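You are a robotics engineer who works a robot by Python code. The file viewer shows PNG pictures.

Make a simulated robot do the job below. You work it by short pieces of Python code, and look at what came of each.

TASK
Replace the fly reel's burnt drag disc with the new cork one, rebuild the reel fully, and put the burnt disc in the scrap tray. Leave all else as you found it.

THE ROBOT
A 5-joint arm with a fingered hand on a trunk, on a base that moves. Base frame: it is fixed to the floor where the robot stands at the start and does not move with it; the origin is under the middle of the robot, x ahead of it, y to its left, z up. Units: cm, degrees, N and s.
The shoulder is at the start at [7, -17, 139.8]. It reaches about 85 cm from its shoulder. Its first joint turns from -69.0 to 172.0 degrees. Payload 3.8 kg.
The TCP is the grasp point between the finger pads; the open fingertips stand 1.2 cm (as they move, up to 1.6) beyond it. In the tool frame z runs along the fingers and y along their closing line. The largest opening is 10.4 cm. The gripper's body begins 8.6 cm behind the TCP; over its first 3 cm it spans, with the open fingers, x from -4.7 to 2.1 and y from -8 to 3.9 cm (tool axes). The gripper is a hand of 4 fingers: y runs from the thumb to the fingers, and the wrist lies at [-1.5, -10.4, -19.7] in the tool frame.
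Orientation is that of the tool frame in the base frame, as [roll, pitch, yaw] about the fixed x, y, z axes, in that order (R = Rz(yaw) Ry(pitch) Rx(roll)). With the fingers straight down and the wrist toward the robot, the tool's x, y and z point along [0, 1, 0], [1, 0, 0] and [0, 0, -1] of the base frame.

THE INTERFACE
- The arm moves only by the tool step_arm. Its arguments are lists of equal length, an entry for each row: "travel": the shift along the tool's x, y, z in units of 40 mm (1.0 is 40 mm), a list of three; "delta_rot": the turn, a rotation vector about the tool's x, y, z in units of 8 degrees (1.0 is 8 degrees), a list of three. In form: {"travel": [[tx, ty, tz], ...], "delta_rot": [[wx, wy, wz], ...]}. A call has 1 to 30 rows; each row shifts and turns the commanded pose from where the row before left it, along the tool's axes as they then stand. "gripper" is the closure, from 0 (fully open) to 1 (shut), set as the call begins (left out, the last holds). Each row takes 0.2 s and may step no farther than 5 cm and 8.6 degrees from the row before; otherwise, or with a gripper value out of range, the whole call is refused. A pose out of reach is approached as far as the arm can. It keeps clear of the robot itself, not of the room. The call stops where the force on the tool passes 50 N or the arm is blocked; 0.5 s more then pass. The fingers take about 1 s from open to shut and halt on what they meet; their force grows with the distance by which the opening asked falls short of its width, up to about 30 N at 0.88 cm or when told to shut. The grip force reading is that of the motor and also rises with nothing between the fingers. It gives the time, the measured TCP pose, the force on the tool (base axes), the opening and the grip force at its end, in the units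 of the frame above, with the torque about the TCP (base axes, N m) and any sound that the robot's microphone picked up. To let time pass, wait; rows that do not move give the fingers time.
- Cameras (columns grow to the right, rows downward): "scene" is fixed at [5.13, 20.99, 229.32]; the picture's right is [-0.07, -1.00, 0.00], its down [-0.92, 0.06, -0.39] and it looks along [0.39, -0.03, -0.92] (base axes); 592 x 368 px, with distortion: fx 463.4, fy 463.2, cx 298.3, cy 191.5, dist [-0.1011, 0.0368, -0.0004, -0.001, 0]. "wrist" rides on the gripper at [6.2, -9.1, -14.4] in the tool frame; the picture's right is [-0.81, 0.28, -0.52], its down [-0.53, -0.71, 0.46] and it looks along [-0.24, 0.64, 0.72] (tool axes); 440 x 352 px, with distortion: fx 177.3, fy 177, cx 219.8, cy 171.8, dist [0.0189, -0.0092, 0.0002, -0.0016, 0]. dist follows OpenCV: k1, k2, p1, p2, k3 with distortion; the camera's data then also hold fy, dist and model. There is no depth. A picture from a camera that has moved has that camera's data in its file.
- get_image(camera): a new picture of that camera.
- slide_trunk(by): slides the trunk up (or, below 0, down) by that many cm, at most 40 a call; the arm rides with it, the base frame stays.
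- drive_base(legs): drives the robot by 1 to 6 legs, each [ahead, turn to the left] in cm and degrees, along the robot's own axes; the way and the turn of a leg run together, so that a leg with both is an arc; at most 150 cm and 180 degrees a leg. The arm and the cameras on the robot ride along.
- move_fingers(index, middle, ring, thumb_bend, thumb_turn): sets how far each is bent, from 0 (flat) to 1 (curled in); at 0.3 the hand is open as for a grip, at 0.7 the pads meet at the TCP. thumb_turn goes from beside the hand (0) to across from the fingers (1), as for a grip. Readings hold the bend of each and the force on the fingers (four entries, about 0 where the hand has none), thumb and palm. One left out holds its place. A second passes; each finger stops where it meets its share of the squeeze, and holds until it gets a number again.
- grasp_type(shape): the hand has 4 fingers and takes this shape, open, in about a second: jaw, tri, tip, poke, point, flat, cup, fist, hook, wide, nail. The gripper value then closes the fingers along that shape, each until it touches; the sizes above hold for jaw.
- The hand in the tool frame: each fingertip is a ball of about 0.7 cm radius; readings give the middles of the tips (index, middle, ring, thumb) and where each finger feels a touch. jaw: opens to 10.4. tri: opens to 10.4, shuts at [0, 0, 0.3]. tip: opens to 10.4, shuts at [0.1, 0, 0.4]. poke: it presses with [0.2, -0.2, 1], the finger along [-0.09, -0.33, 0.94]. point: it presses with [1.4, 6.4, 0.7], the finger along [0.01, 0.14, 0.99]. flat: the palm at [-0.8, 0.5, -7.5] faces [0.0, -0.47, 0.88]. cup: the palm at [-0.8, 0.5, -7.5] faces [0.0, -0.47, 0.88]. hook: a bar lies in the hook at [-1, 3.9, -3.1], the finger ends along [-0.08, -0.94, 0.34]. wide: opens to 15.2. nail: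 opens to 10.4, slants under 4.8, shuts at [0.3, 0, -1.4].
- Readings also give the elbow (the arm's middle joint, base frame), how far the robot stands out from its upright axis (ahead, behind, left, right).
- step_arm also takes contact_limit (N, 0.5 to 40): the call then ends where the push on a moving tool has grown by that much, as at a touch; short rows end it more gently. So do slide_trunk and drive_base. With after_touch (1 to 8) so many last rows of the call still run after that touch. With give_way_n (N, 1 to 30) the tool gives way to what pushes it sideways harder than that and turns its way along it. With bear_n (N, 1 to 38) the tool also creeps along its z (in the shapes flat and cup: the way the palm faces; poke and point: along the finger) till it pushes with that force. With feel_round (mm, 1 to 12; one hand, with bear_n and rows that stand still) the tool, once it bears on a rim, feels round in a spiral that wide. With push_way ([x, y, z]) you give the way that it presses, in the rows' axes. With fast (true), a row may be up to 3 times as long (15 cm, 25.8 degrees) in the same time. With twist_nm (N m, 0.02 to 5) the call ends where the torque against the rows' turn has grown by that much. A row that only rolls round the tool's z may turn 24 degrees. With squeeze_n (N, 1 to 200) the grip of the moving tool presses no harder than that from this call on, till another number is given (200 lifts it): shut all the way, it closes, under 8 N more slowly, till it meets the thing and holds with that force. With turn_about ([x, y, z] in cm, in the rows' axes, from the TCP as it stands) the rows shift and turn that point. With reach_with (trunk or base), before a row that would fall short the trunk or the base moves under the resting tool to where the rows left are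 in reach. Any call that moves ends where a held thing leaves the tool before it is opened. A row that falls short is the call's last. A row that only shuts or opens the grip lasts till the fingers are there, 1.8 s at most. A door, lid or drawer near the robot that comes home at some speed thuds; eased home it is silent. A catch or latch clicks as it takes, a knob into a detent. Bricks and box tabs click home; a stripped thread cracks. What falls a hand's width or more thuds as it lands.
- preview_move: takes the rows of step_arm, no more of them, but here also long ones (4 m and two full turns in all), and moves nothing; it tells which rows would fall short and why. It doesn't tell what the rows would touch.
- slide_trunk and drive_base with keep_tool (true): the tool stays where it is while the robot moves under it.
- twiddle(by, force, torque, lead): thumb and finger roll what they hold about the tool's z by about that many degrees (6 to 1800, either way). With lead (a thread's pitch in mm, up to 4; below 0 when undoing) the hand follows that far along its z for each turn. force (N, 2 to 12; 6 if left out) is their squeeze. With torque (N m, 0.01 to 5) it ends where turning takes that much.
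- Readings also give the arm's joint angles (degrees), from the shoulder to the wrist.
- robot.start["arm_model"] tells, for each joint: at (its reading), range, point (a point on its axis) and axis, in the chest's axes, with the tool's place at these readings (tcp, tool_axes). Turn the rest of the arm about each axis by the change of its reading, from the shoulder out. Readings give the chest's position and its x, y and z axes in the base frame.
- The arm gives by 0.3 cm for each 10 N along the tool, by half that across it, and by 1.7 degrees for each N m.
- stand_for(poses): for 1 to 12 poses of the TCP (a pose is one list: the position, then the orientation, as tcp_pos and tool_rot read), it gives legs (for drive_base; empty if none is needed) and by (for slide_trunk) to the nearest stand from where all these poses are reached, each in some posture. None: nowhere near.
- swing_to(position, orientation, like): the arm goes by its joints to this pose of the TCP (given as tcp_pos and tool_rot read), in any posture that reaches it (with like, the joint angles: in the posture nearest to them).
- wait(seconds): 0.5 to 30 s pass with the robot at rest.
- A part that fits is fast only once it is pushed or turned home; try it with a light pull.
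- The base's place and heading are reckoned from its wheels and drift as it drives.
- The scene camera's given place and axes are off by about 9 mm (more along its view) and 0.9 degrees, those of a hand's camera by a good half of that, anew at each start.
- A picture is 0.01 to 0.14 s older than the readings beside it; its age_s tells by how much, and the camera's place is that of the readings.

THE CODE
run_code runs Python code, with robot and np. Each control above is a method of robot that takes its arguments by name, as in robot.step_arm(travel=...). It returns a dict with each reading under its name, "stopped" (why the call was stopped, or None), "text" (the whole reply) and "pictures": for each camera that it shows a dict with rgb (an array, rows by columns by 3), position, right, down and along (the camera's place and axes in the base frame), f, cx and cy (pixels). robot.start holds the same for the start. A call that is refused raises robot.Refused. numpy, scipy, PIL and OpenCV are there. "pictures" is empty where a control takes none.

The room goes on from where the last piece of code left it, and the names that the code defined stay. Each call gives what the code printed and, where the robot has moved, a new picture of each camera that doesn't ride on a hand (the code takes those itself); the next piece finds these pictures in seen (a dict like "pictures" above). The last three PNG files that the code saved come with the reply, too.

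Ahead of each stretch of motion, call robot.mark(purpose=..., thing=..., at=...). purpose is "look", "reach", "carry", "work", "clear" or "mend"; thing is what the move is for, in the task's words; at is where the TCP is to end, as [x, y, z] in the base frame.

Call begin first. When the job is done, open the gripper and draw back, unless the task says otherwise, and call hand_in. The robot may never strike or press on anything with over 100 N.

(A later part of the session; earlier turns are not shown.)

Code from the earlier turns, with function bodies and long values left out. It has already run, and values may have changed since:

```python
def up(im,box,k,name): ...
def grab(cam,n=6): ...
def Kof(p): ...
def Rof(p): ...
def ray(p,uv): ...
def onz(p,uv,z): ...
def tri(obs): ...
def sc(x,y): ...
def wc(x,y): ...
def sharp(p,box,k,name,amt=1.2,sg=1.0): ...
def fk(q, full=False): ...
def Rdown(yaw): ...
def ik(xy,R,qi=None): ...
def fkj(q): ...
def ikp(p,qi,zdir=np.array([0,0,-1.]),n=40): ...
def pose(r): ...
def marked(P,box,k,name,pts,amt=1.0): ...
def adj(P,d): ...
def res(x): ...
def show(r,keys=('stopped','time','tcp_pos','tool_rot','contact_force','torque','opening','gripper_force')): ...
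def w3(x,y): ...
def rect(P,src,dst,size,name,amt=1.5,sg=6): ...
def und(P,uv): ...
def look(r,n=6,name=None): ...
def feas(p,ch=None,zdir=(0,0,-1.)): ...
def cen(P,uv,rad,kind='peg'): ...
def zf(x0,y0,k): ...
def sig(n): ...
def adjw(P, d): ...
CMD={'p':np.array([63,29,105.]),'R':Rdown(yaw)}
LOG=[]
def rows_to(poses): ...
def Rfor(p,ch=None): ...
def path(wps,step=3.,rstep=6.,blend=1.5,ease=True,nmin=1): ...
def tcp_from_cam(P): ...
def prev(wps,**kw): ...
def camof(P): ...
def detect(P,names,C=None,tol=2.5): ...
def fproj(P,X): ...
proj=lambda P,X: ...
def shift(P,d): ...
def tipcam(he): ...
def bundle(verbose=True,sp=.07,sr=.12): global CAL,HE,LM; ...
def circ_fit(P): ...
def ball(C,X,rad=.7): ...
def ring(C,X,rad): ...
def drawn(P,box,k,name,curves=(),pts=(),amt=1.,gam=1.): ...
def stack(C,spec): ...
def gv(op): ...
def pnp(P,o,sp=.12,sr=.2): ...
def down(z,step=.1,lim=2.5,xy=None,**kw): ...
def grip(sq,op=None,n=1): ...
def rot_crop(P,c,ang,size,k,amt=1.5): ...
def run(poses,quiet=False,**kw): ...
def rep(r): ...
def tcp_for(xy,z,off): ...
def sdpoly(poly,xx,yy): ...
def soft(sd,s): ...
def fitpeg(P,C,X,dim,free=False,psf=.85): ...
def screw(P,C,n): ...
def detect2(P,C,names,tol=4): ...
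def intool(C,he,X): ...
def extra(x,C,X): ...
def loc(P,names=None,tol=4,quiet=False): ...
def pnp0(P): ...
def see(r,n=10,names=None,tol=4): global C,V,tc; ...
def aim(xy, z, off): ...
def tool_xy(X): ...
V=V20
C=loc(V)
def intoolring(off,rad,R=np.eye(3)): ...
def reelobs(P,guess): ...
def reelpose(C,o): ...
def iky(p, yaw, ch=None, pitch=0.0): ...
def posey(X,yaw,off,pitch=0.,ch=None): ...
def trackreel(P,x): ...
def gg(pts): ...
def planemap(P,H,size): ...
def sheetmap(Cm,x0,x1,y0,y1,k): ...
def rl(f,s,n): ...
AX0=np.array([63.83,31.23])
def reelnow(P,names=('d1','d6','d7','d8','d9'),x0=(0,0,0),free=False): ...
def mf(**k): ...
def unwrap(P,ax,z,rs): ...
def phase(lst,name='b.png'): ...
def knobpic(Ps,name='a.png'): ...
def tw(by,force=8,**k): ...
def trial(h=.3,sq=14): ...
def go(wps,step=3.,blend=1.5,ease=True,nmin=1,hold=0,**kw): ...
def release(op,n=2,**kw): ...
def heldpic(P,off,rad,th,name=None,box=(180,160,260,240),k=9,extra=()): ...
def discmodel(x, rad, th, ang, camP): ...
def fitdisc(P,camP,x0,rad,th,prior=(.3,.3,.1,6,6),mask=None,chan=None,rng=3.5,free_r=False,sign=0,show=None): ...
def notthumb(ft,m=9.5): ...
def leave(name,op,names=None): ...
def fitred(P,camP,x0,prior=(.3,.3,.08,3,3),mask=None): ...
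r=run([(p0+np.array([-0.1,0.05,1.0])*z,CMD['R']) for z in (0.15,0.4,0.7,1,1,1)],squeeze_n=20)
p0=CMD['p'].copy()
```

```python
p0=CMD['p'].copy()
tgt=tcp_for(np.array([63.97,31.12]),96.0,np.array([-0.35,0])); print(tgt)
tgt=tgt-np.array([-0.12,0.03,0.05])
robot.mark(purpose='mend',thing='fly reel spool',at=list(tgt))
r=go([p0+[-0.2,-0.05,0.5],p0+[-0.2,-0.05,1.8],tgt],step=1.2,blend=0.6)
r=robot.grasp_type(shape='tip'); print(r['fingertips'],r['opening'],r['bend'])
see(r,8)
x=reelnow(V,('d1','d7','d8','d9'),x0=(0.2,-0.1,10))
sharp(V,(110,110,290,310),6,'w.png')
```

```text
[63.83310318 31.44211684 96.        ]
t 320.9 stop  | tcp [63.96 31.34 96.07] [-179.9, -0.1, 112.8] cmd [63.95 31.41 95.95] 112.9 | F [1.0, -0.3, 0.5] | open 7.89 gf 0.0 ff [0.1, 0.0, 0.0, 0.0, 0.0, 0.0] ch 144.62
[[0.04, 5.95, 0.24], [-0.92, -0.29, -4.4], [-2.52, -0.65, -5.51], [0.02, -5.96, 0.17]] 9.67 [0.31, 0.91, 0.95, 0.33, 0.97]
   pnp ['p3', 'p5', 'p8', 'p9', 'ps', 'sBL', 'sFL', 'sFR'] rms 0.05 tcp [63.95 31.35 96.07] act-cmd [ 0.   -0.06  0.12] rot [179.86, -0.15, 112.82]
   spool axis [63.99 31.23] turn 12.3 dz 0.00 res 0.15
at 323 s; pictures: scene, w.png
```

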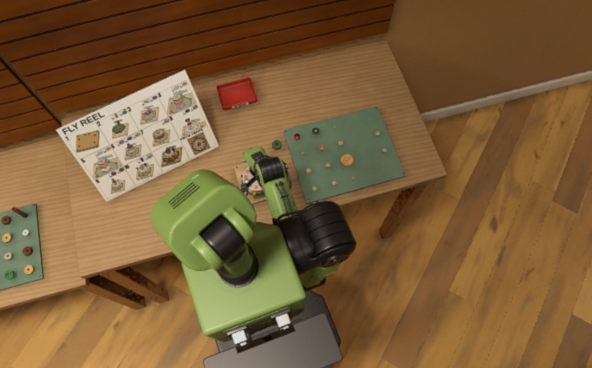

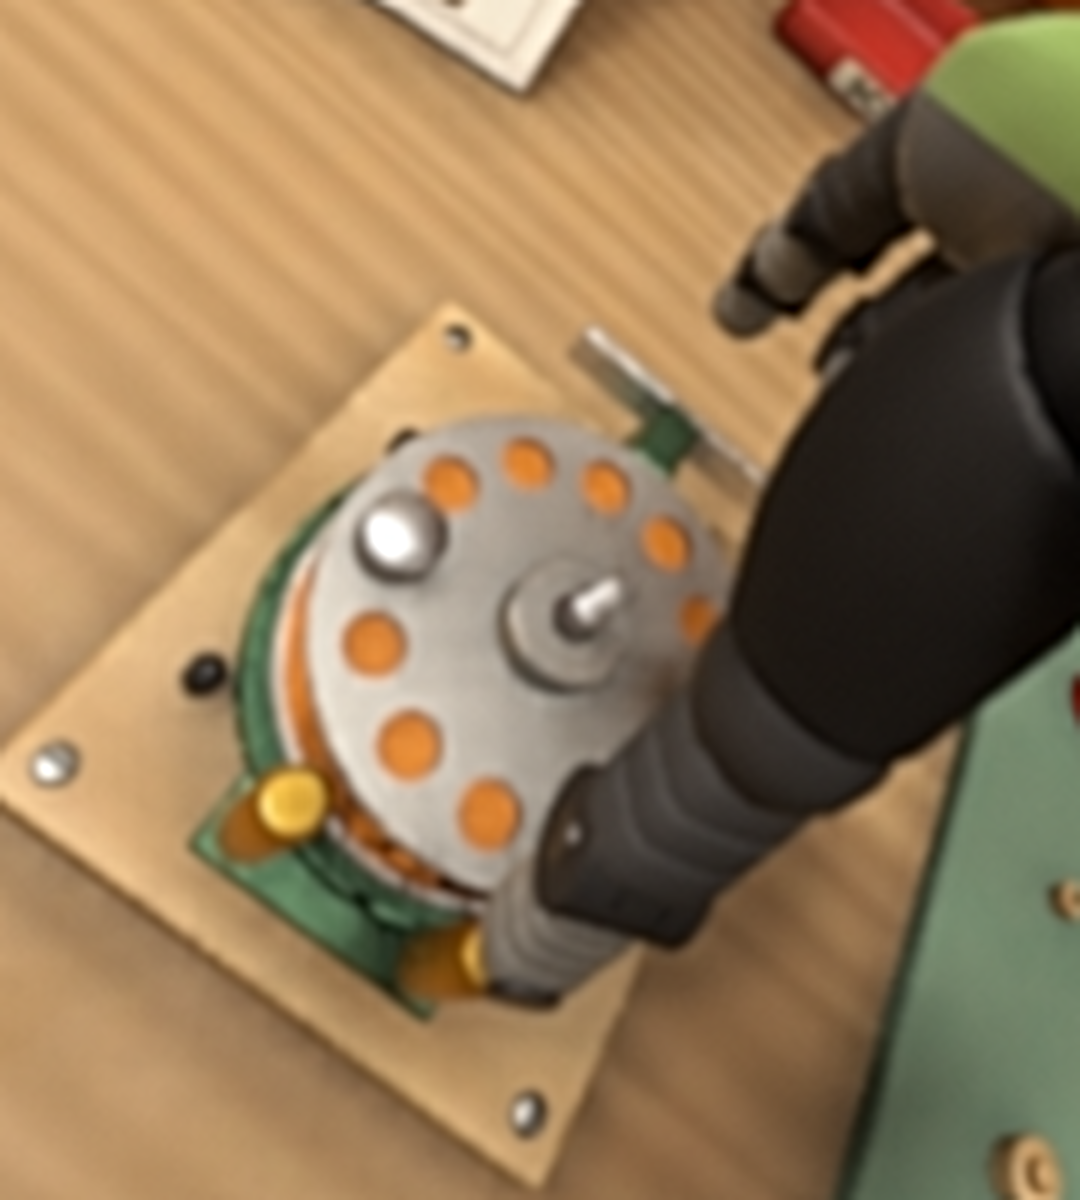

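```python
ax=np.array([63.99,31.23])
def polar(a,rr,z): return np.r_[ax+rr*np.array([np.cos(np.radians(a)),np.sin(np.radians(a))]),z]
cur=[]
for a in (14,):
    u=np.array([np.cos(np.radians(a)),np.sin(np.radians(a))]); n=np.array([-u[1],u[0]])
    Q=np.array([np.r_[ax+u*s+n*t,90.7] for s,t in ((5.2,.5),(7.3,.5),(7.3,-.5),(5.2,-.5),(5.2,.5))])
    cur.append(proj(C,Q))
cur.append(ring(C,np.r_[ax,91.21],4.7))
drawn(V,(190,155,250,205),18,'w.png',curves=cur)
```

```text
at 323 s; pictures: w.png
```

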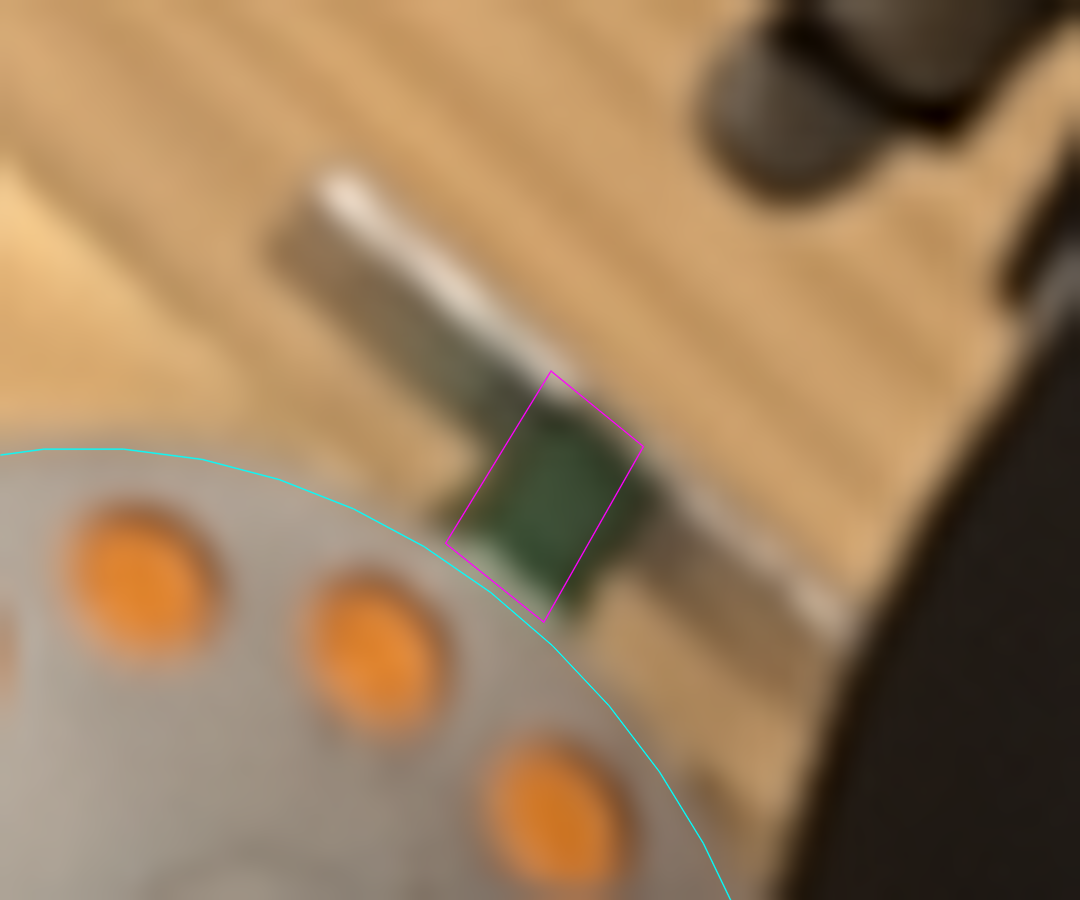

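```python
t=tcp_for(np.array([63.97,31.21]),91.25,np.array([-0.33,0.0]))-np.array([-0.1,0.03,0.1]); print(t)
robot.mark(purpose='reach',thing='fly reel spool',at=list(t))
p0=CMD['p'].copy()
zs=[95.2,94.2,93.3,92.6,92.15,91.85,91.6,91.4,91.25,t[2]]
P=[np.r_[p0[:2]+(t[:2]-p0[:2])*min(1,(i+1)/3),z] for i,z in enumerate(zs)]
r=run([(p,Rfor(p)) for p in P],contact_limit=2.5)
see(r,8)
x=reelnow(V,('d1','d8','d9'),x0=(0.16,0,12))
print(tool_xy(np.r_[np.array(AX0)[:2]+x[:2],91.21]), r['fingertips'],r['finger forces'])
sharp(V,(110,110,290,310),6,'w.png')
```

```text
[63.94373391 31.4848883  91.15      ]
t 325.9 stop stopped in row 10: the force on the tool changed by as much as was ask | tcp [63.97 31.43 91.59] [179.9, 0.1, 112.8] cmd [63.94 31.48 91.59] 112.4 | F [1.2, -0.3, 1.0] | open 9.19 gf 0.1 ff [0.1, 1.2, 0.0, 0.0, 0.0, 0.0] ch 144.62
    {'touch': [None, [-0.46, 0.08, -2.58], None, None]}
   pnp ['p3', 'p5', 'p8', 'p9', 'ps', 'sBL', 'sFL', 'sFR'] rms 0.04 tcp [63.95 31.53 91.62] act-cmd [0.   0.04 0.03] rot [179.87, -0.03, 112.69]
   spool axis [63.99 31.23] turn 12.2 dz 0.00 res 0.18
[-0.29 -0.07  0.41] [[0.04, 5.95, 0.24], [-0.86, -0.46, -4.74], [-2.57, -0.67, -5.51], [-0.01, -6.02, 0.23]] [0.1, 1.2, 0.0, 0.0, 0.0, 0.0]
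at 327 s; pictures: scene, w.png
```

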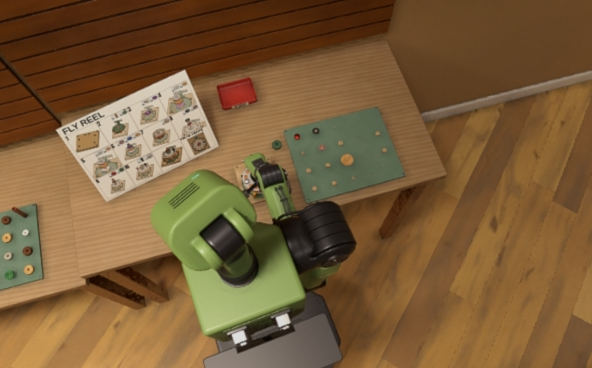

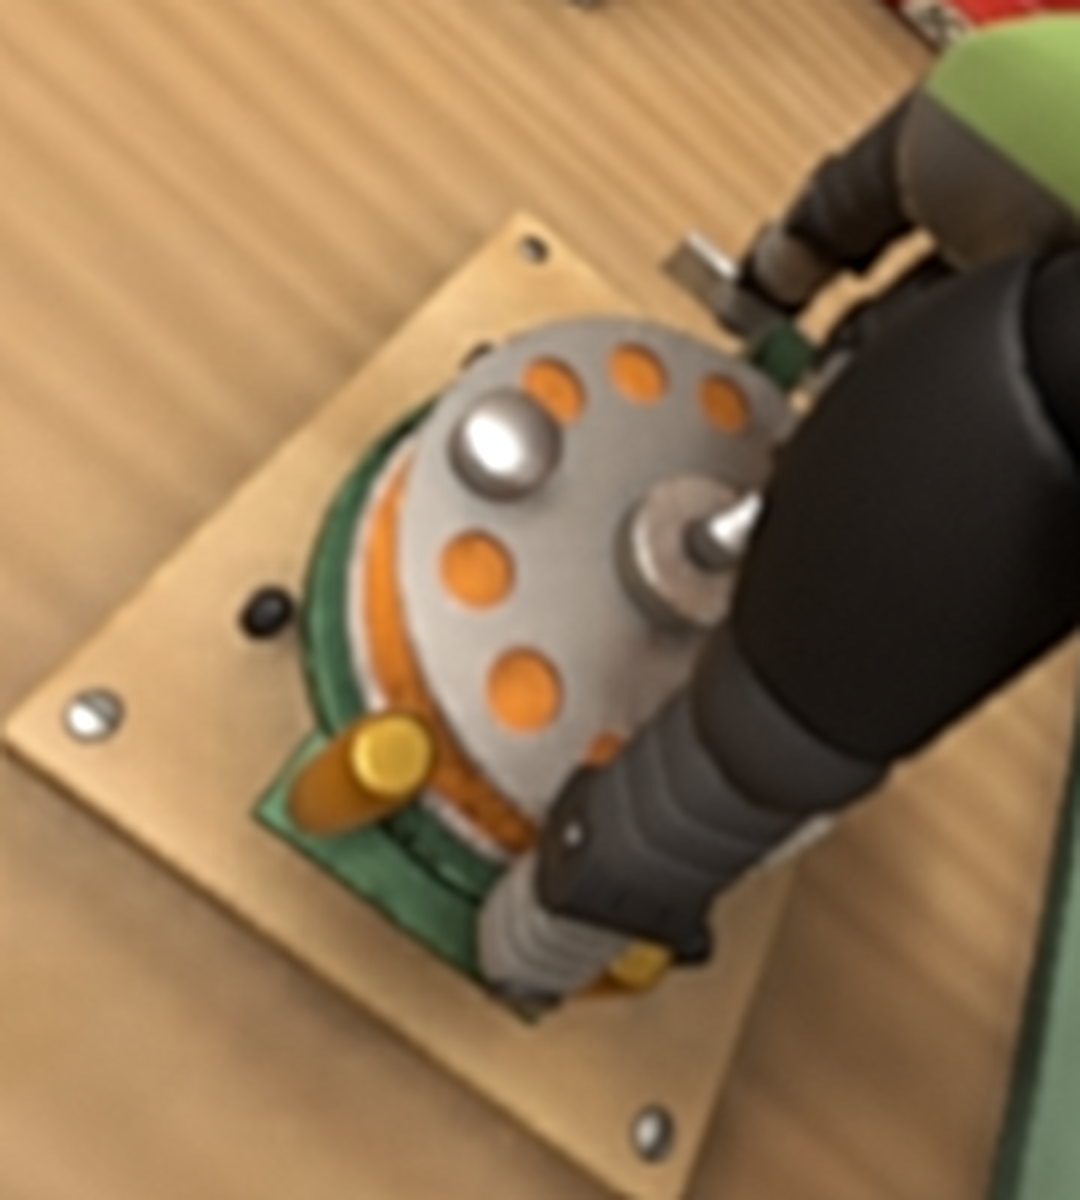

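```python
r=down(91.2,step=0.1,lim=5)
print(r['finger forces'],r['touch'])
if not r['stopped'] and r['finger forces'][0]<1 and r['finger forces'][4]<1:
    r=grip(22,n=3)
    print(r.get('mean force'),r['finger forces'],r['touch'])
see(r,8)
x=reelnow(V,('d1','d8','d9'),x0=(0.16,0,12))
print(tool_xy(np.r_[np.array(AX0)[:2]+x[:2],91.21]), r['fingertips'],r['finger forces'])
sharp(V,(110,110,290,310),6,'w.png')
```

```text
t 330.2 stop  | tcp [63.9  31.53 91.33] [179.8, 0.1, 112.8] cmd [63.94 31.48 91.2 ] 112.4 | F [4.1, -1.0, 5.0] | open 9.65 gf 0.1 ff [0.0, 5.5, 0.0, 0.0, 0.3, 0.0] ch 144.62
    {'touch': [None, [-0.47, -0.02, -2.65], None, None]}
[0.0, 5.5, 0.0, 0.0, 0.3, 0.0] [None, [-0.47, -0.02, -2.65], None, None]
t 331.8 stop  | tcp [63.77 31.69 91.34] [-180.0, 0.0, 112.8] cmd [63.94 31.48 91.2 ] 112.4 | F [0.1, 2.9, 4.1] | open 8.83 gf 22.3 ff [23.0, 0.0, 0.0, 0.1, 22.2, 0.0] ch 144.81
    {'mean force': [1.12, 0.59, 4.31], 'touch': [[-0.02, 4.64, 0.15], None, None, [0.07, -4.86, 0.09]]}
   tips [[0.02, 4.96, 0.46], [-0.98, -0.46, -5.56], [-2.54, -0.66, -6.29], [0.25, -5.37, 0.32]]
[1.12, 0.59, 4.31] [23.0, 0.0, 0.0, 0.1, 22.2, 0.0] [[-0.02, 4.64, 0.15], None, None, [0.07, -4.86, 0.09]]
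   pnp ['p3', 'p5', 'p8', 'p9', 'ps', 'sBL', 'sFL', 'sFR'] rms 0.05 tcp [63.83 31.65 91.36] act-cmd [-0.11  0.17  0.16] rot [179.89, -0.04, 112.69]
   spool axis [63.75 31.12] turn 9.7 dz 0.00 res 0.76
[-0.46 -0.29  0.15] [[0.02, 4.96, 0.46], [-0.98, -0.46, -5.56], [-2.54, -0.66, -6.29], [0.25, -5.37, 0.32]] [23.0, 0.0, 0.0, 0.1, 22.2, 0.0]
at 332 s; pictures: scene, w.png
```

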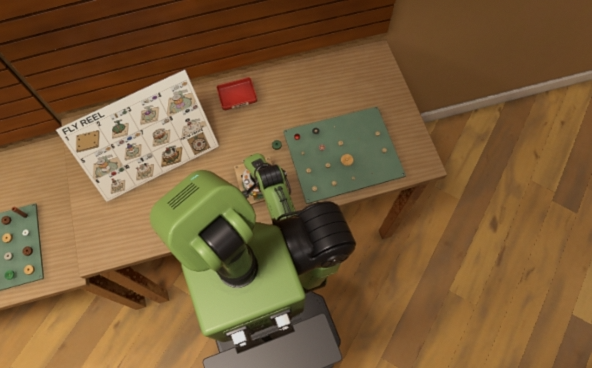

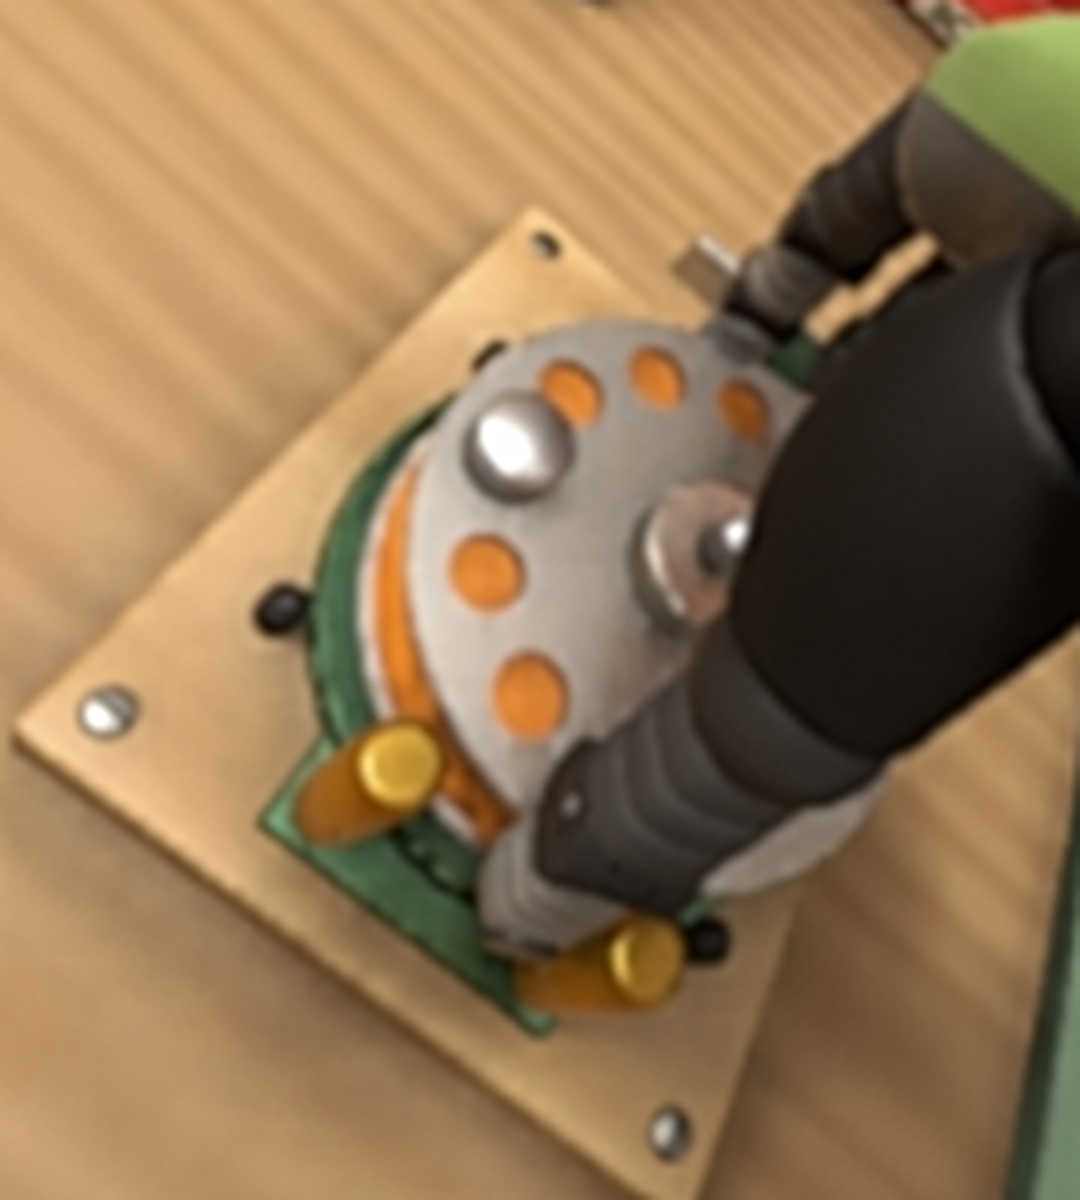

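```python
p0=CMD['p'].copy()
robot.mark(purpose='carry',thing='fly reel spool',at=[82.5,32.5,88.5])
r=run([(p0+np.array([0,0,z]),CMD['R']) for z in (0.15,0.35,0.6,0.9,1.2,1.5,1.5,1.5)])
print(r.get('mean force'),r['fingertips'],r['finger forces'],r['touch'],r['torque'])
see(r,8)
sharp(V,(110,110,290,310),6,'w.png')
```

```text
t 333.6 stop  | tcp [64.22 31.78 92.79] [179.9, 0.0, 112.8] cmd [63.94 31.48 92.7 ] 112.4 | F [6.6, 6.5, 3.9] | open 5.08 gf 22.2 ff [18.3, 0.0, 0.1, 0.1, 13.6, 0.0] ch 144.8
    {'mean force': [5.59, 6.19, 3.94], 'touch': [[0.11, 3.5, 0.13], None, None, [0.11, -2.67, 0.68]]}
[5.59, 6.19, 3.94] [[0.11, 3.79, 0.48], [-0.93, -0.39, -5.89], [-2.59, -0.38, -6.58], [0.31, -3.02, 0.52]] [18.3, 0.0, 0.1, 0.1, 13.6, 0.0] [[0.11, 3.5, 0.13], None, None, [0.11, -2.67, 0.68]] [-0.05, 0.21, 0.06]
   pnp ['p3', 'p5', 'p9', 'ps', 'sBL', 'sFL', 'sFR'] rms 0.04 tcp [64.27 31.78 92.77] act-cmd [0.33 0.29 0.07] rot [179.89, -0.08, 112.77]
at 334 s; pictures: scene, w.png
```

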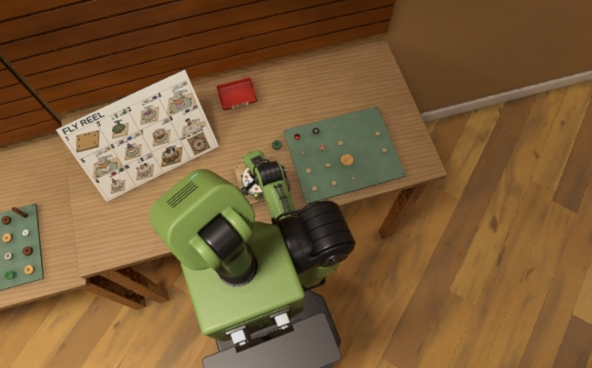

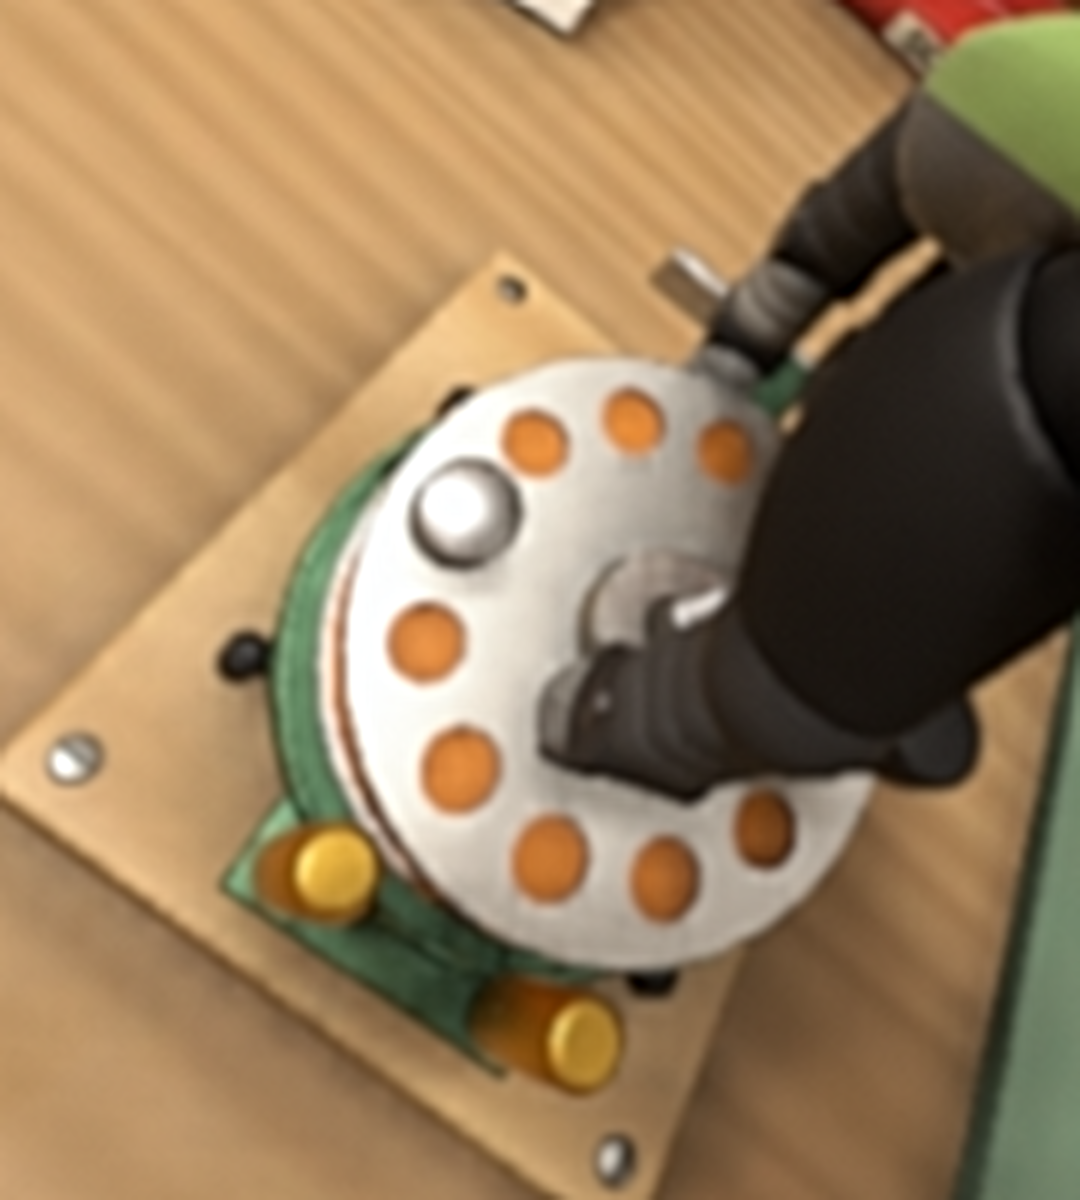

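```python
print(r['text'])
sharp(V,(120,140,280,310),6,'w.png')
```

```text
time: 333.6
tcp_pos: [64.22, 31.78, 92.79]
tool_rot: [179.9, 0.0, 112.8]
contact_force: [6.6, 6.5, 3.9]
mean force: [5.59, 6.19, 3.94]
torque: [-0.05, 0.21, 0.06]
opening: 5.08
gripper_force: 22.2
shape: tip
bend: [0.46, 1.0, 1.0, 0.59, 0.99]
finger forces: [18.3, 0.0, 0.1, 0.1, 13.6, 0.0]
fingertips: [[0.11, 3.79, 0.48], [-0.93, -0.39, -5.89], [-2.59, -0.38, -6.58], [0.31, -3.02, 0.52]]
touch: [[0.11, 3.5, 0.13], -, -, [0.11, -2.67, 0.68]]
joint angles: [-4.2, -4.7, 0.0, 103.8, 0.0, -62.7, -7.7]
elbow: [27.73, 18.21, 110.62]
joints allow a turn about the tool's z of: [0.0, 0.0]
trunk travel left (down, up): [-90.0, 4.0]
robot x, y, heading: [16.23, 30.02, 17.2]
stands out: [51.6, 27.2, 30.9, 30.9]
chest position: [16.67, 29.72, 144.8]
chest axes: [[0.9566, 0.2914, -0.001], [-0.2914, 0.9566, -0.0008], [0.0007, 0.0011, 1.0]]
at 334 s; pictures: w.png
```

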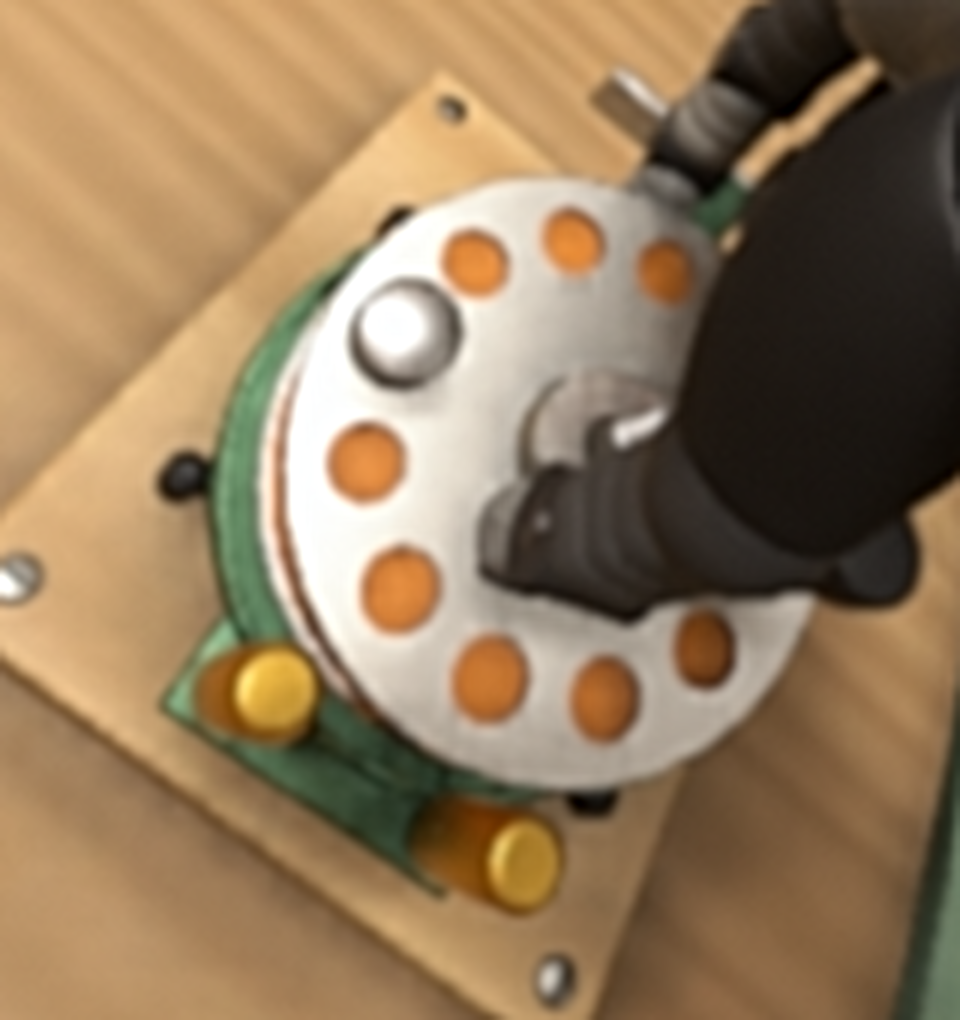

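```python
p0=CMD['p'].copy(); ty=CMD['R'][:,1]
t=p0+0.75*ty+np.array([0,0,-1.35])
robot.mark(purpose='mend',thing='fly reel',at=list(t))
r=mf(index=0.42,thumb_bend=0.23)
print(r['finger forces'],r['touch'])
see(r,4); sharp(V,(110,110,290,310),5,'w0.png')
```

```text
t 335.0 stop  | tcp [63.9  31.65 92.52] [179.9, 0.1, 112.7] cmd [63.94 31.48 92.7 ] 112.4 | F [-0.2, -1.1, 0.7] | open 9.43 gf 0.1 ff [0.0, 0.1, 0.0, 0.1, 0.0, 0.0] ch 144.78
    {'mean force': [1.29, 1.57, 0.72]}
   bend [0.42, 1.0, 1.0, 0.26, 1.0] tips [[0.53, 4.31, 0.4], [-0.93, -0.39, -5.89], [-2.59, -0.38, -6.58], [-0.46, -6.51, -0.17]] T [-0.02, -0.02, 0.0]
Traceback (most recent call last):
  File "code111", line 5, in <module>
    print(r['finger forces'],r['touch'])
                             ~^^^^^^^^^
KeyError: 'touch'
at 335 s; pictures: scene
```

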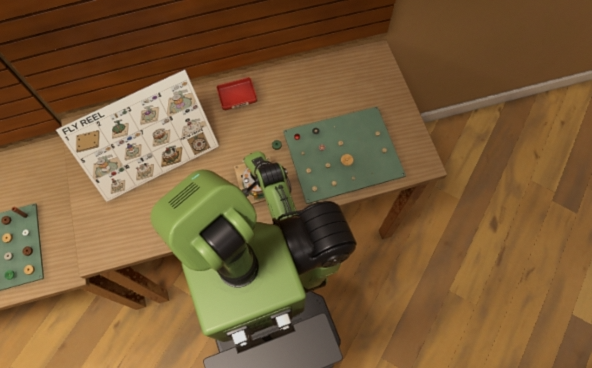

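```python
print(r['text'])
see(r,8); sharp(V,(110,110,290,310),6,'w.png')
x=reelnow(V,('d1','d7','d8','d9'),x0=(0.0,0,10),free=True)
```

```text
time: 335.0
tcp_pos: [63.9, 31.65, 92.52]
tool_rot: [179.9, 0.1, 112.7]
contact_force: [-0.2, -1.1, 0.7]
mean force: [1.29, 1.57, 0.72]
torque: [-0.02, -0.02, 0.0]
opening: 9.43
gripper_force: 0.1
shape: fingers
bend: [0.42, 1.0, 1.0, 0.26, 1.0]
finger forces: [0.0, 0.1, 0.0, 0.1, 0.0, 0.0]
fingertips: [[0.53, 4.31, 0.4], [-0.93, -0.39, -5.89], [-2.59, -0.38, -6.58], [-0.46, -6.51, -0.17]]
joint angles: [-4.8, -4.6, 0.0, 103.7, 0.0, -62.1, -7.7]
elbow: [27.83, 18.09, 110.45]
trunk travel left (down, up): [-90.0, 4.0]
robot x, y, heading: [16.22, 30.02, 17.2]
stands out: [51.6, 27.2, 30.9, 30.9]
chest position: [16.54, 29.67, 144.78]
chest axes: [[0.9566, 0.2914, -0.0001], [-0.2914, 0.9566, 0.0], [0.0001, 0.0, 1.0]]
   pnp ['p3', 'p5', 'p8', 'p9', 'ps', 'sBL', 'sFL', 'sFR'] rms 0.07 tcp [63.98 31.46 92.54] act-cmd [ 0.04 -0.02 -0.16] rot [179.89, -0.02, 112.71]
   spool axis [63.82 31.12] turn 3.7 dz 0.03 res 0.05
at 335 s; pictures: w.png
```

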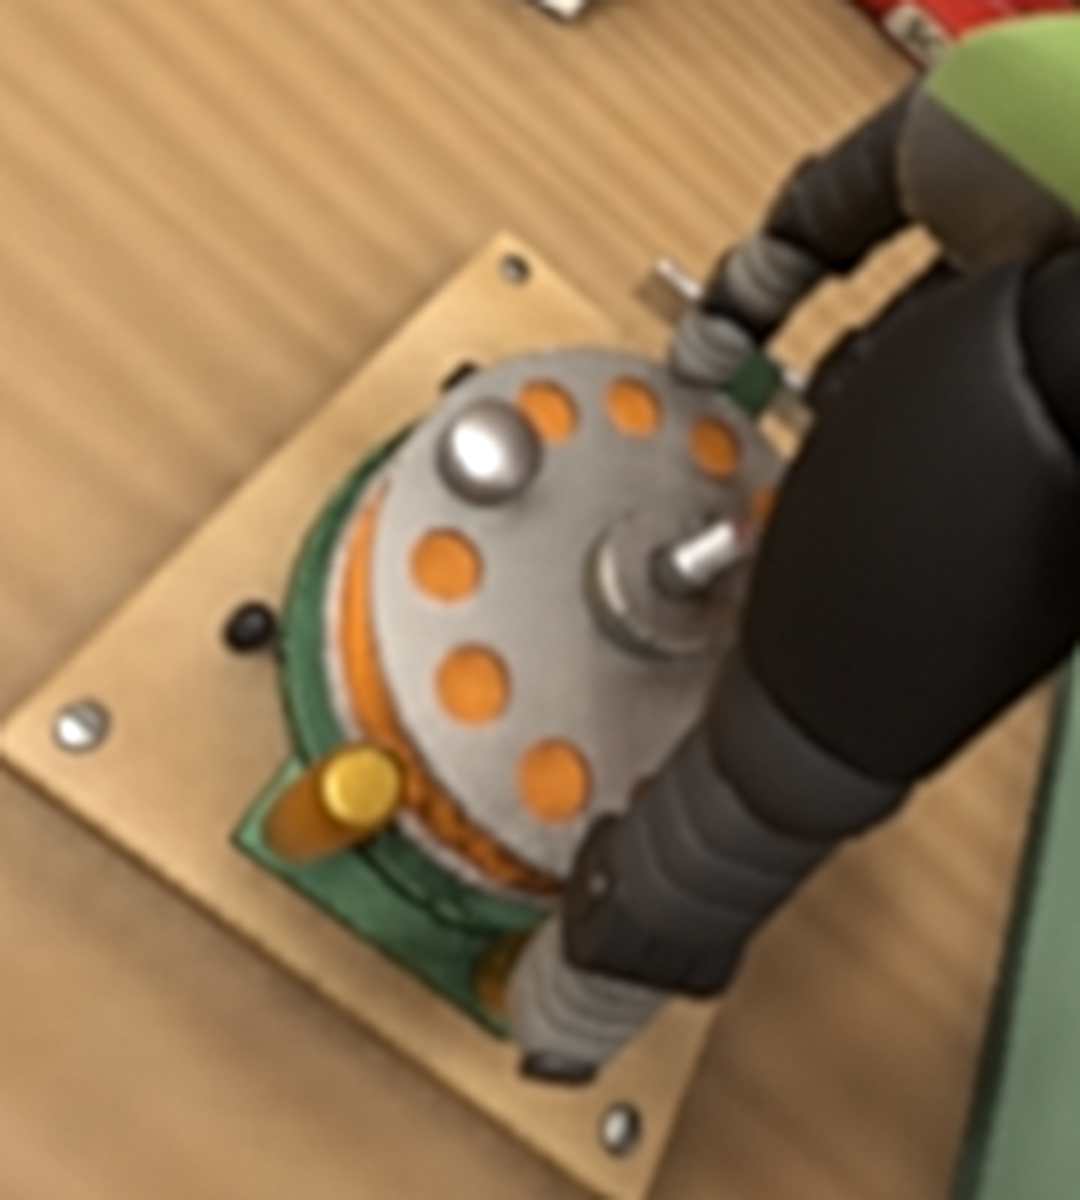

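```python
print(len(LOG), type(LOG[0]))
for i,l in enumerate(LOG):
    d=l if isinstance(l,dict) else l[-1]
    if d.get('shape')=='nail' and d.get('gripper_force',0)>2:
        ft=d['fingertips']
        print(i,d['time'],d['tcp_pos'],'op',d['opening'],'gf',d['gripper_force'],'I',ft[0],'T',ft[3],'M',ft[1],'R',ft[2],'touch',d.get('touch'))
```

```text
99 <class 'tuple'>
17 42.9 [63.88, 30.96, 93.56] op 1.7 gf 14.9 I [0.38, 1.55, -1.33] T [0.4, -1.59, -1.5] M [-0.91, -0.46, -5.27] R [-2.5, -0.69, -6.13] touch [[0.09, 1.07, -0.93], None, None, [0.26, -1.01, -0.95]]
18 44.5 [63.98, 31.1, 94.03] op 1.58 gf 15.1 I [0.3, 1.46, -1.32] T [0.38, -1.62, -1.47] M [-0.92, -0.23, -5.8] R [-2.53, -0.48, -6.45] touch [[0.06, 1.02, -0.87], None, None, [0.42, -1.03, -1.02]]
19 48.0 [80.03, 16.86, 87.54] op 1.59 gf 15.0 I [0.53, 1.56, -1.26] T [0.33, -1.61, -1.53] M [-0.94, -0.17, -5.83] R [-2.46, -0.38, -6.49] touch [[0.12, 0.99, -0.93], None, None, [0.42, -1.09, -1.15]]
20 48.8 [79.85, 16.78, 86.7] op 1.58 gf 15.4 I [0.53, 1.56, -1.26] T [0.33, -1.61, -1.53] M [-0.94, -0.17, -5.83] R [-2.46, -0.38, -6.49] touch [[0.1, 1.0, -0.9], None, None, [0.44, -1.11, -1.16]]
21 50.6 [79.88, 16.82, 86.38] op 1.58 gf 15.5 I [0.47, 1.51, -1.42] T [0.42, -1.56, -1.48] M [-0.94, -0.17, -5.83] R [-2.46, -0.38, -6.49] touch [[0.17, 0.98, -0.88], None, None, [0.41, -1.06, -1.13]]
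25 57.9 [63.99, 31.23, 92.64] op 2.88 gf 4.7 I [0.19, 2.1, -1.24] T [0.18, -2.39, -1.5] M [-0.82, -0.41, -5.31] R [-2.53, -0.66, -6.07] touch [[-0.07, 1.72, -0.9], None, None, [0.27, -1.81, -1.4]]
26 60.8 [63.96, 31.39, 95.16] op 2.64 gf 14.2 I [0.28, 2.05, -1.32] T [0.31, -2.39, -1.41] M [-0.94, -0.33, -5.91] R [-2.46, -0.45, -6.58] touch [[-0.22, 1.56, -0.75], None, None, [0.47, -1.82, -0.83]]
27 62.6 [63.77, 31.31, 94.45] op 2.64 gf 14.3 I [0.19, 2.09, -1.27] T [0.17, -2.29, -1.37] M [-0.94, -0.33, -5.91] R [-2.46, -0.45, -6.58] touch [[-0.21, 1.64, -0.69], None, None, [0.42, -1.86, -0.65]]
28 65.5 [63.83, 31.3, 93.24] op 2.64 gf 14.4 I [0.19, 2.09, -1.27] T [0.11, -2.31, -1.53] M [-0.94, -0.33, -5.91] R [-2.46, -0.45, -6.58] touch [[-0.23, 1.66, -0.68], None, None, [0.36, -1.77, -0.81]]
36 98.9 [64.0, 31.04, 92.32] op 2.93 gf 14.1 I [0.25, 2.08, -1.41] T [0.15, -2.4, -1.52] M [-0.84, -0.41, -5.14] R [-2.54, -0.59, -5.95] touch [[0.11, 1.6, -0.92], None, None, [0.45, -1.87, -1.05]]
64 264.8 [63.88, 30.93, 91.6] op 2.31 gf 5.9 I [0.32, 1.73, -1.41] T [0.17, -2.03, -1.6] M [-0.82, -0.4, -4.86] R [-2.47, -0.64, -5.73] touch [[0.08, 1.17, -1.38], None, None, [0.46, -1.31, -1.42]]
65 266.8 [64.03, 30.85, 93.9] op 1.99 gf 6.2 I [0.32, 1.73, -1.41] T [0.32, -1.77, -1.49] M [-0.9, -0.27, -5.81] R [-2.47, -0.53, -6.49] touch [[0.18, 1.22, -1.28], None, None, [0.38, -1.29, -0.98]]
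66 270.2 [81.16, 10.18, 88.37] op 1.96 gf 6.4 I [0.32, 1.73, -1.41] T [0.32, -1.77, -1.49] M [-0.9, -0.27, -5.81] R [-2.45, -0.38, -6.62] touch [[0.26, 1.18, -1.2], None, None, [0.46, -1.32, -1.01]]
67 270.8 [81.3, 9.95, 87.87] op 1.96 gf 6.5 I [0.32, 1.73, -1.41] T [0.32, -1.77, -1.49] M [-0.9, -0.27, -5.81] R [-2.45, -0.38, -6.62] touch [[0.13, 1.19, -1.29], None, None, [0.42, -1.39, -1.05]]
68 272.8 [81.43, 10.1, 86.85] op 1.97 gf 5.5 I [0.32, 1.73, -1.41] T [0.32, -1.77, -1.49] M [-0.9, -0.27, -5.81] R [-2.45, -0.38, -6.62] touch [[0.17, 1.24, -1.22], None, None, [0.43, -1.32, -1.01]]
72 280.6 [63.92, 30.79, 91.46] op 1.88 gf 3.1 I [0.21, 1.68, -1.37] T [0.23, -1.44, -1.6] M [-0.77, -0.41, -4.93] R [-2.46, -0.75, -5.73] touch [[0.41, 1.24, -0.75], None, None, None]
73 281.2 [63.89, 30.79, 91.47] op 1.78 gf 3.0 I [0.29, 1.62, -1.38] T [0.28, -1.48, -1.55] M [-0.81, -0.47, -5.32] R [-2.45, -0.62, -6.15] touch [[0.24, 1.09, -1.19], None, None, [0.5, -0.95, -0.94]]
74 281.9 [63.89, 30.79, 91.45] op 1.71 gf 3.7 I [0.29, 1.62, -1.38] T [0.16, -1.51, -1.58] M [-0.97, -0.42, -5.56] R [-2.62, -0.6, -6.24] touch [[0.22, 1.13, -0.99], None, None, [0.6, -0.89, -0.94]]
75 284.2 [63.96, 30.79, 94.15] op 1.56 gf 4.4 I [0.32, 1.53, -1.43] T [0.2, -1.4, -1.52] M [-0.97, -0.42, -5.56] R [-2.54, -0.5, -6.29] touch [[0.17, 1.0, -0.88], None, None, [0.27, -0.86, -0.92]]
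76 288.0 [74.47, 8.35, 88.45] op 1.56 gf 4.0 I [0.32, 1.53, -1.43] T [0.34, -1.54, -1.54] M [-0.97, -0.42, -5.56] R [-2.54, -0.5, -6.29] touch [[0.2, 1.04, -0.91], None, None, [0.13, -0.98, -1.02]]
77 288.5 [74.83, 8.5, 88.37] op 1.55 gf 3.4 I [0.32, 1.53, -1.43] T [0.34, -1.54, -1.54] M [-0.97, -0.42, -5.56] R [-2.54, -0.5, -6.29] touch [[0.2, 0.99, -0.92], None, None, [0.08, -0.88, -0.81]]
78 290.3 [74.72, 8.56, 87.52] op 1.56 gf 3.8 I [0.32, 1.53, -1.43] T [0.34, -1.54, -1.54] M [-0.97, -0.42, -5.56] R [-2.54, -0.5, -6.29] touch [[0.16, 1.1, -0.9], None, None, [0.05, -0.81, -0.89]]
79 292.0 [74.54, 8.27, 87.32] op 1.56 gf 6.6 I [0.32, 1.53, -1.43] T [0.34, -1.54, -1.54] M [-0.91, -0.26, -5.75] R [-2.49, -0.49, -6.49] touch [[0.35, 0.96, -0.75], None, None, [0.44, -0.86, -0.89]]
at 335 s; pictures: none, as the robot has not moved
```

```python
axs=np.array([63.82,31.12])
t=tcp_for(axs,92.2,np.array([0.32,-0.05]))-np.array([-0.05,0.03,0.03]); print(t)
robot.mark(purpose='reach',thing='fly reel spool',at=[t[0],t[1],90.55])
r=robot.grasp_type(shape='nail'); print(r['fingertips'],r['finger forces'])
p0=CMD['p'].copy()
P=[p0+[0,0,0.4],np.r_[(p0[:2]+t[:2])/2,93.2],np.r_[t[:2],93.2],np.r_[t[:2],92.9],np.r_[t[:2],92.5],t]
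r=run([(p,Rfor(p)) for p in P],gripper=gv(3.2),squeeze_n=200)
print(r['fingertips'],r['opening'])
see(r,8)
x=reelnow(V,('d1','d7','d8','d9'),x0=(0.0,-0.1,4))
print(tool_xy(np.r_[np.array(AX0)[:2]+x[:2],91.21]))
sharp(V,(110,110,290,310),6,'w.png')
```

```text
[64.03371885 30.81054314 92.17      ]
[[0.01, 5.64, 0.32], [-0.89, -0.29, -4.82], [-2.5, -0.74, -5.66], [0.02, -5.99, 0.1]] [0.0, 0.0, 0.0, 0.0, 0.2, 0.1]
t 337.7 stop  | tcp [63.83 31.   92.02] [180.0, 0.1, 111.7] cmd [64.03 30.81 92.17] 111.4 | F [0.2, -0.8, -0.2] | open 3.18 gf 0.0 ff [0.0, 0.1, 0.1, 0.0, 0.0, 0.0] ch 144.78
[[0.17, 2.05, -1.41], [-0.93, -0.41, -4.79], [-2.54, -0.67, -5.61], [0.19, -2.47, -1.64]] 3.18
   pnp ['p3', 'p5', 'p8', 'p9', 'ps', 'sBL', 'sFL', 'sFR'] rms 0.06 tcp [63.98 30.86 92.03] act-cmd [-0.05  0.05 -0.14] rot [179.92, -0.04, 111.65]
   spool axis [63.84 31.13] turn 3.7 dz 0.00 res 0.21
[ 0.3  -0.04  0.82]
at 338 s; pictures: scene, w.png
```

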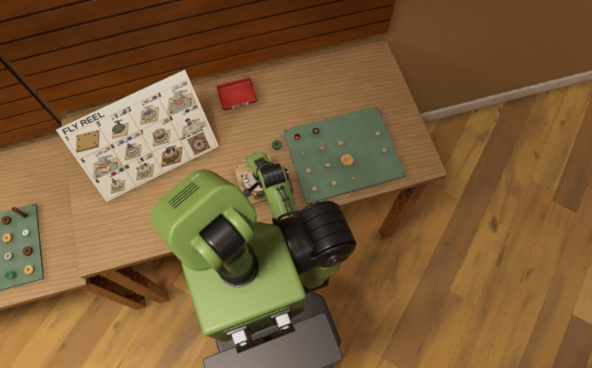

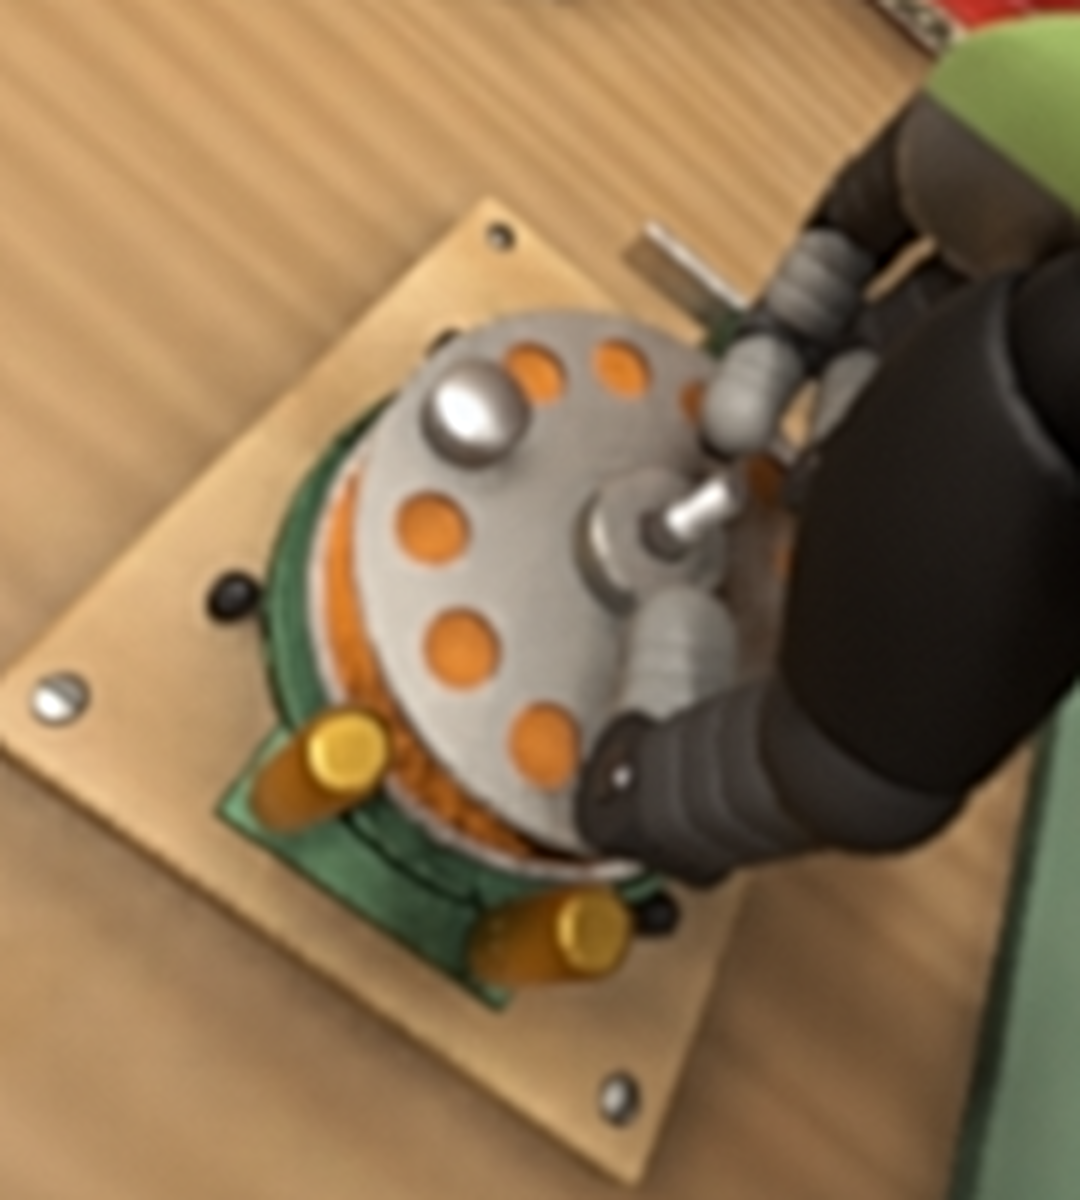

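```python
p0=CMD['p'].copy()
zs=[91.8,91.45,91.2,91.0,90.88,90.78,90.7]
r=run([(np.r_[p0[:2]+[0.03,0.03],z],CMD['R']) for z in zs],contact_limit=2.5)
print(r['fingertips'],r['finger forces'],r.get('touch'))
see(r,8)
x=reelnow(V,('d1','d7','d8','d9'),x0=(0.0,-0.1,4))
print(tool_xy(np.r_[np.array(AX0)[:2]+x[:2],91.21]))
sharp(V,(110,110,290,310),6,'w.png')
```

```text
t 339.2 stop stopped in row 5: the force on the tool changed by as much as was aske | tcp [64.11 30.8  91.13] [180.0, 0.2, 111.7] cmd [64.06 30.84 91.13] 111.4 | F [0.0, 1.3, 0.3] | open 3.17 gf 0.2 ff [0.0, 0.1, 1.7, 0.0, 0.0, 0.1] ch 144.78
    {'touch': [None, None, [-2.88, -0.11, -3.24], None]}
[[0.15, 2.38, -1.4], [-0.94, -0.37, -4.72], [-2.52, -0.76, -5.61], [0.25, -2.38, -1.57]] [0.0, 0.1, 1.7, 0.0, 0.0, 0.1] [None, None, [-2.88, -0.11, -3.24], None]
   pnp ['p3', 'p5', 'p8', 'p9', 'ps', 'sBL', 'sFL', 'sFR'] rms 0.07 tcp [64.12 30.83 91.11] act-cmd [ 0.06 -0.01 -0.02] rot [179.85, 0.14, 111.67]
   spool axis [63.88 31.11] turn 3.5 dz 0.00 res 1.15
[ 0.35 -0.12 -0.1 ]
at 339 s; pictures: scene, w.png
```

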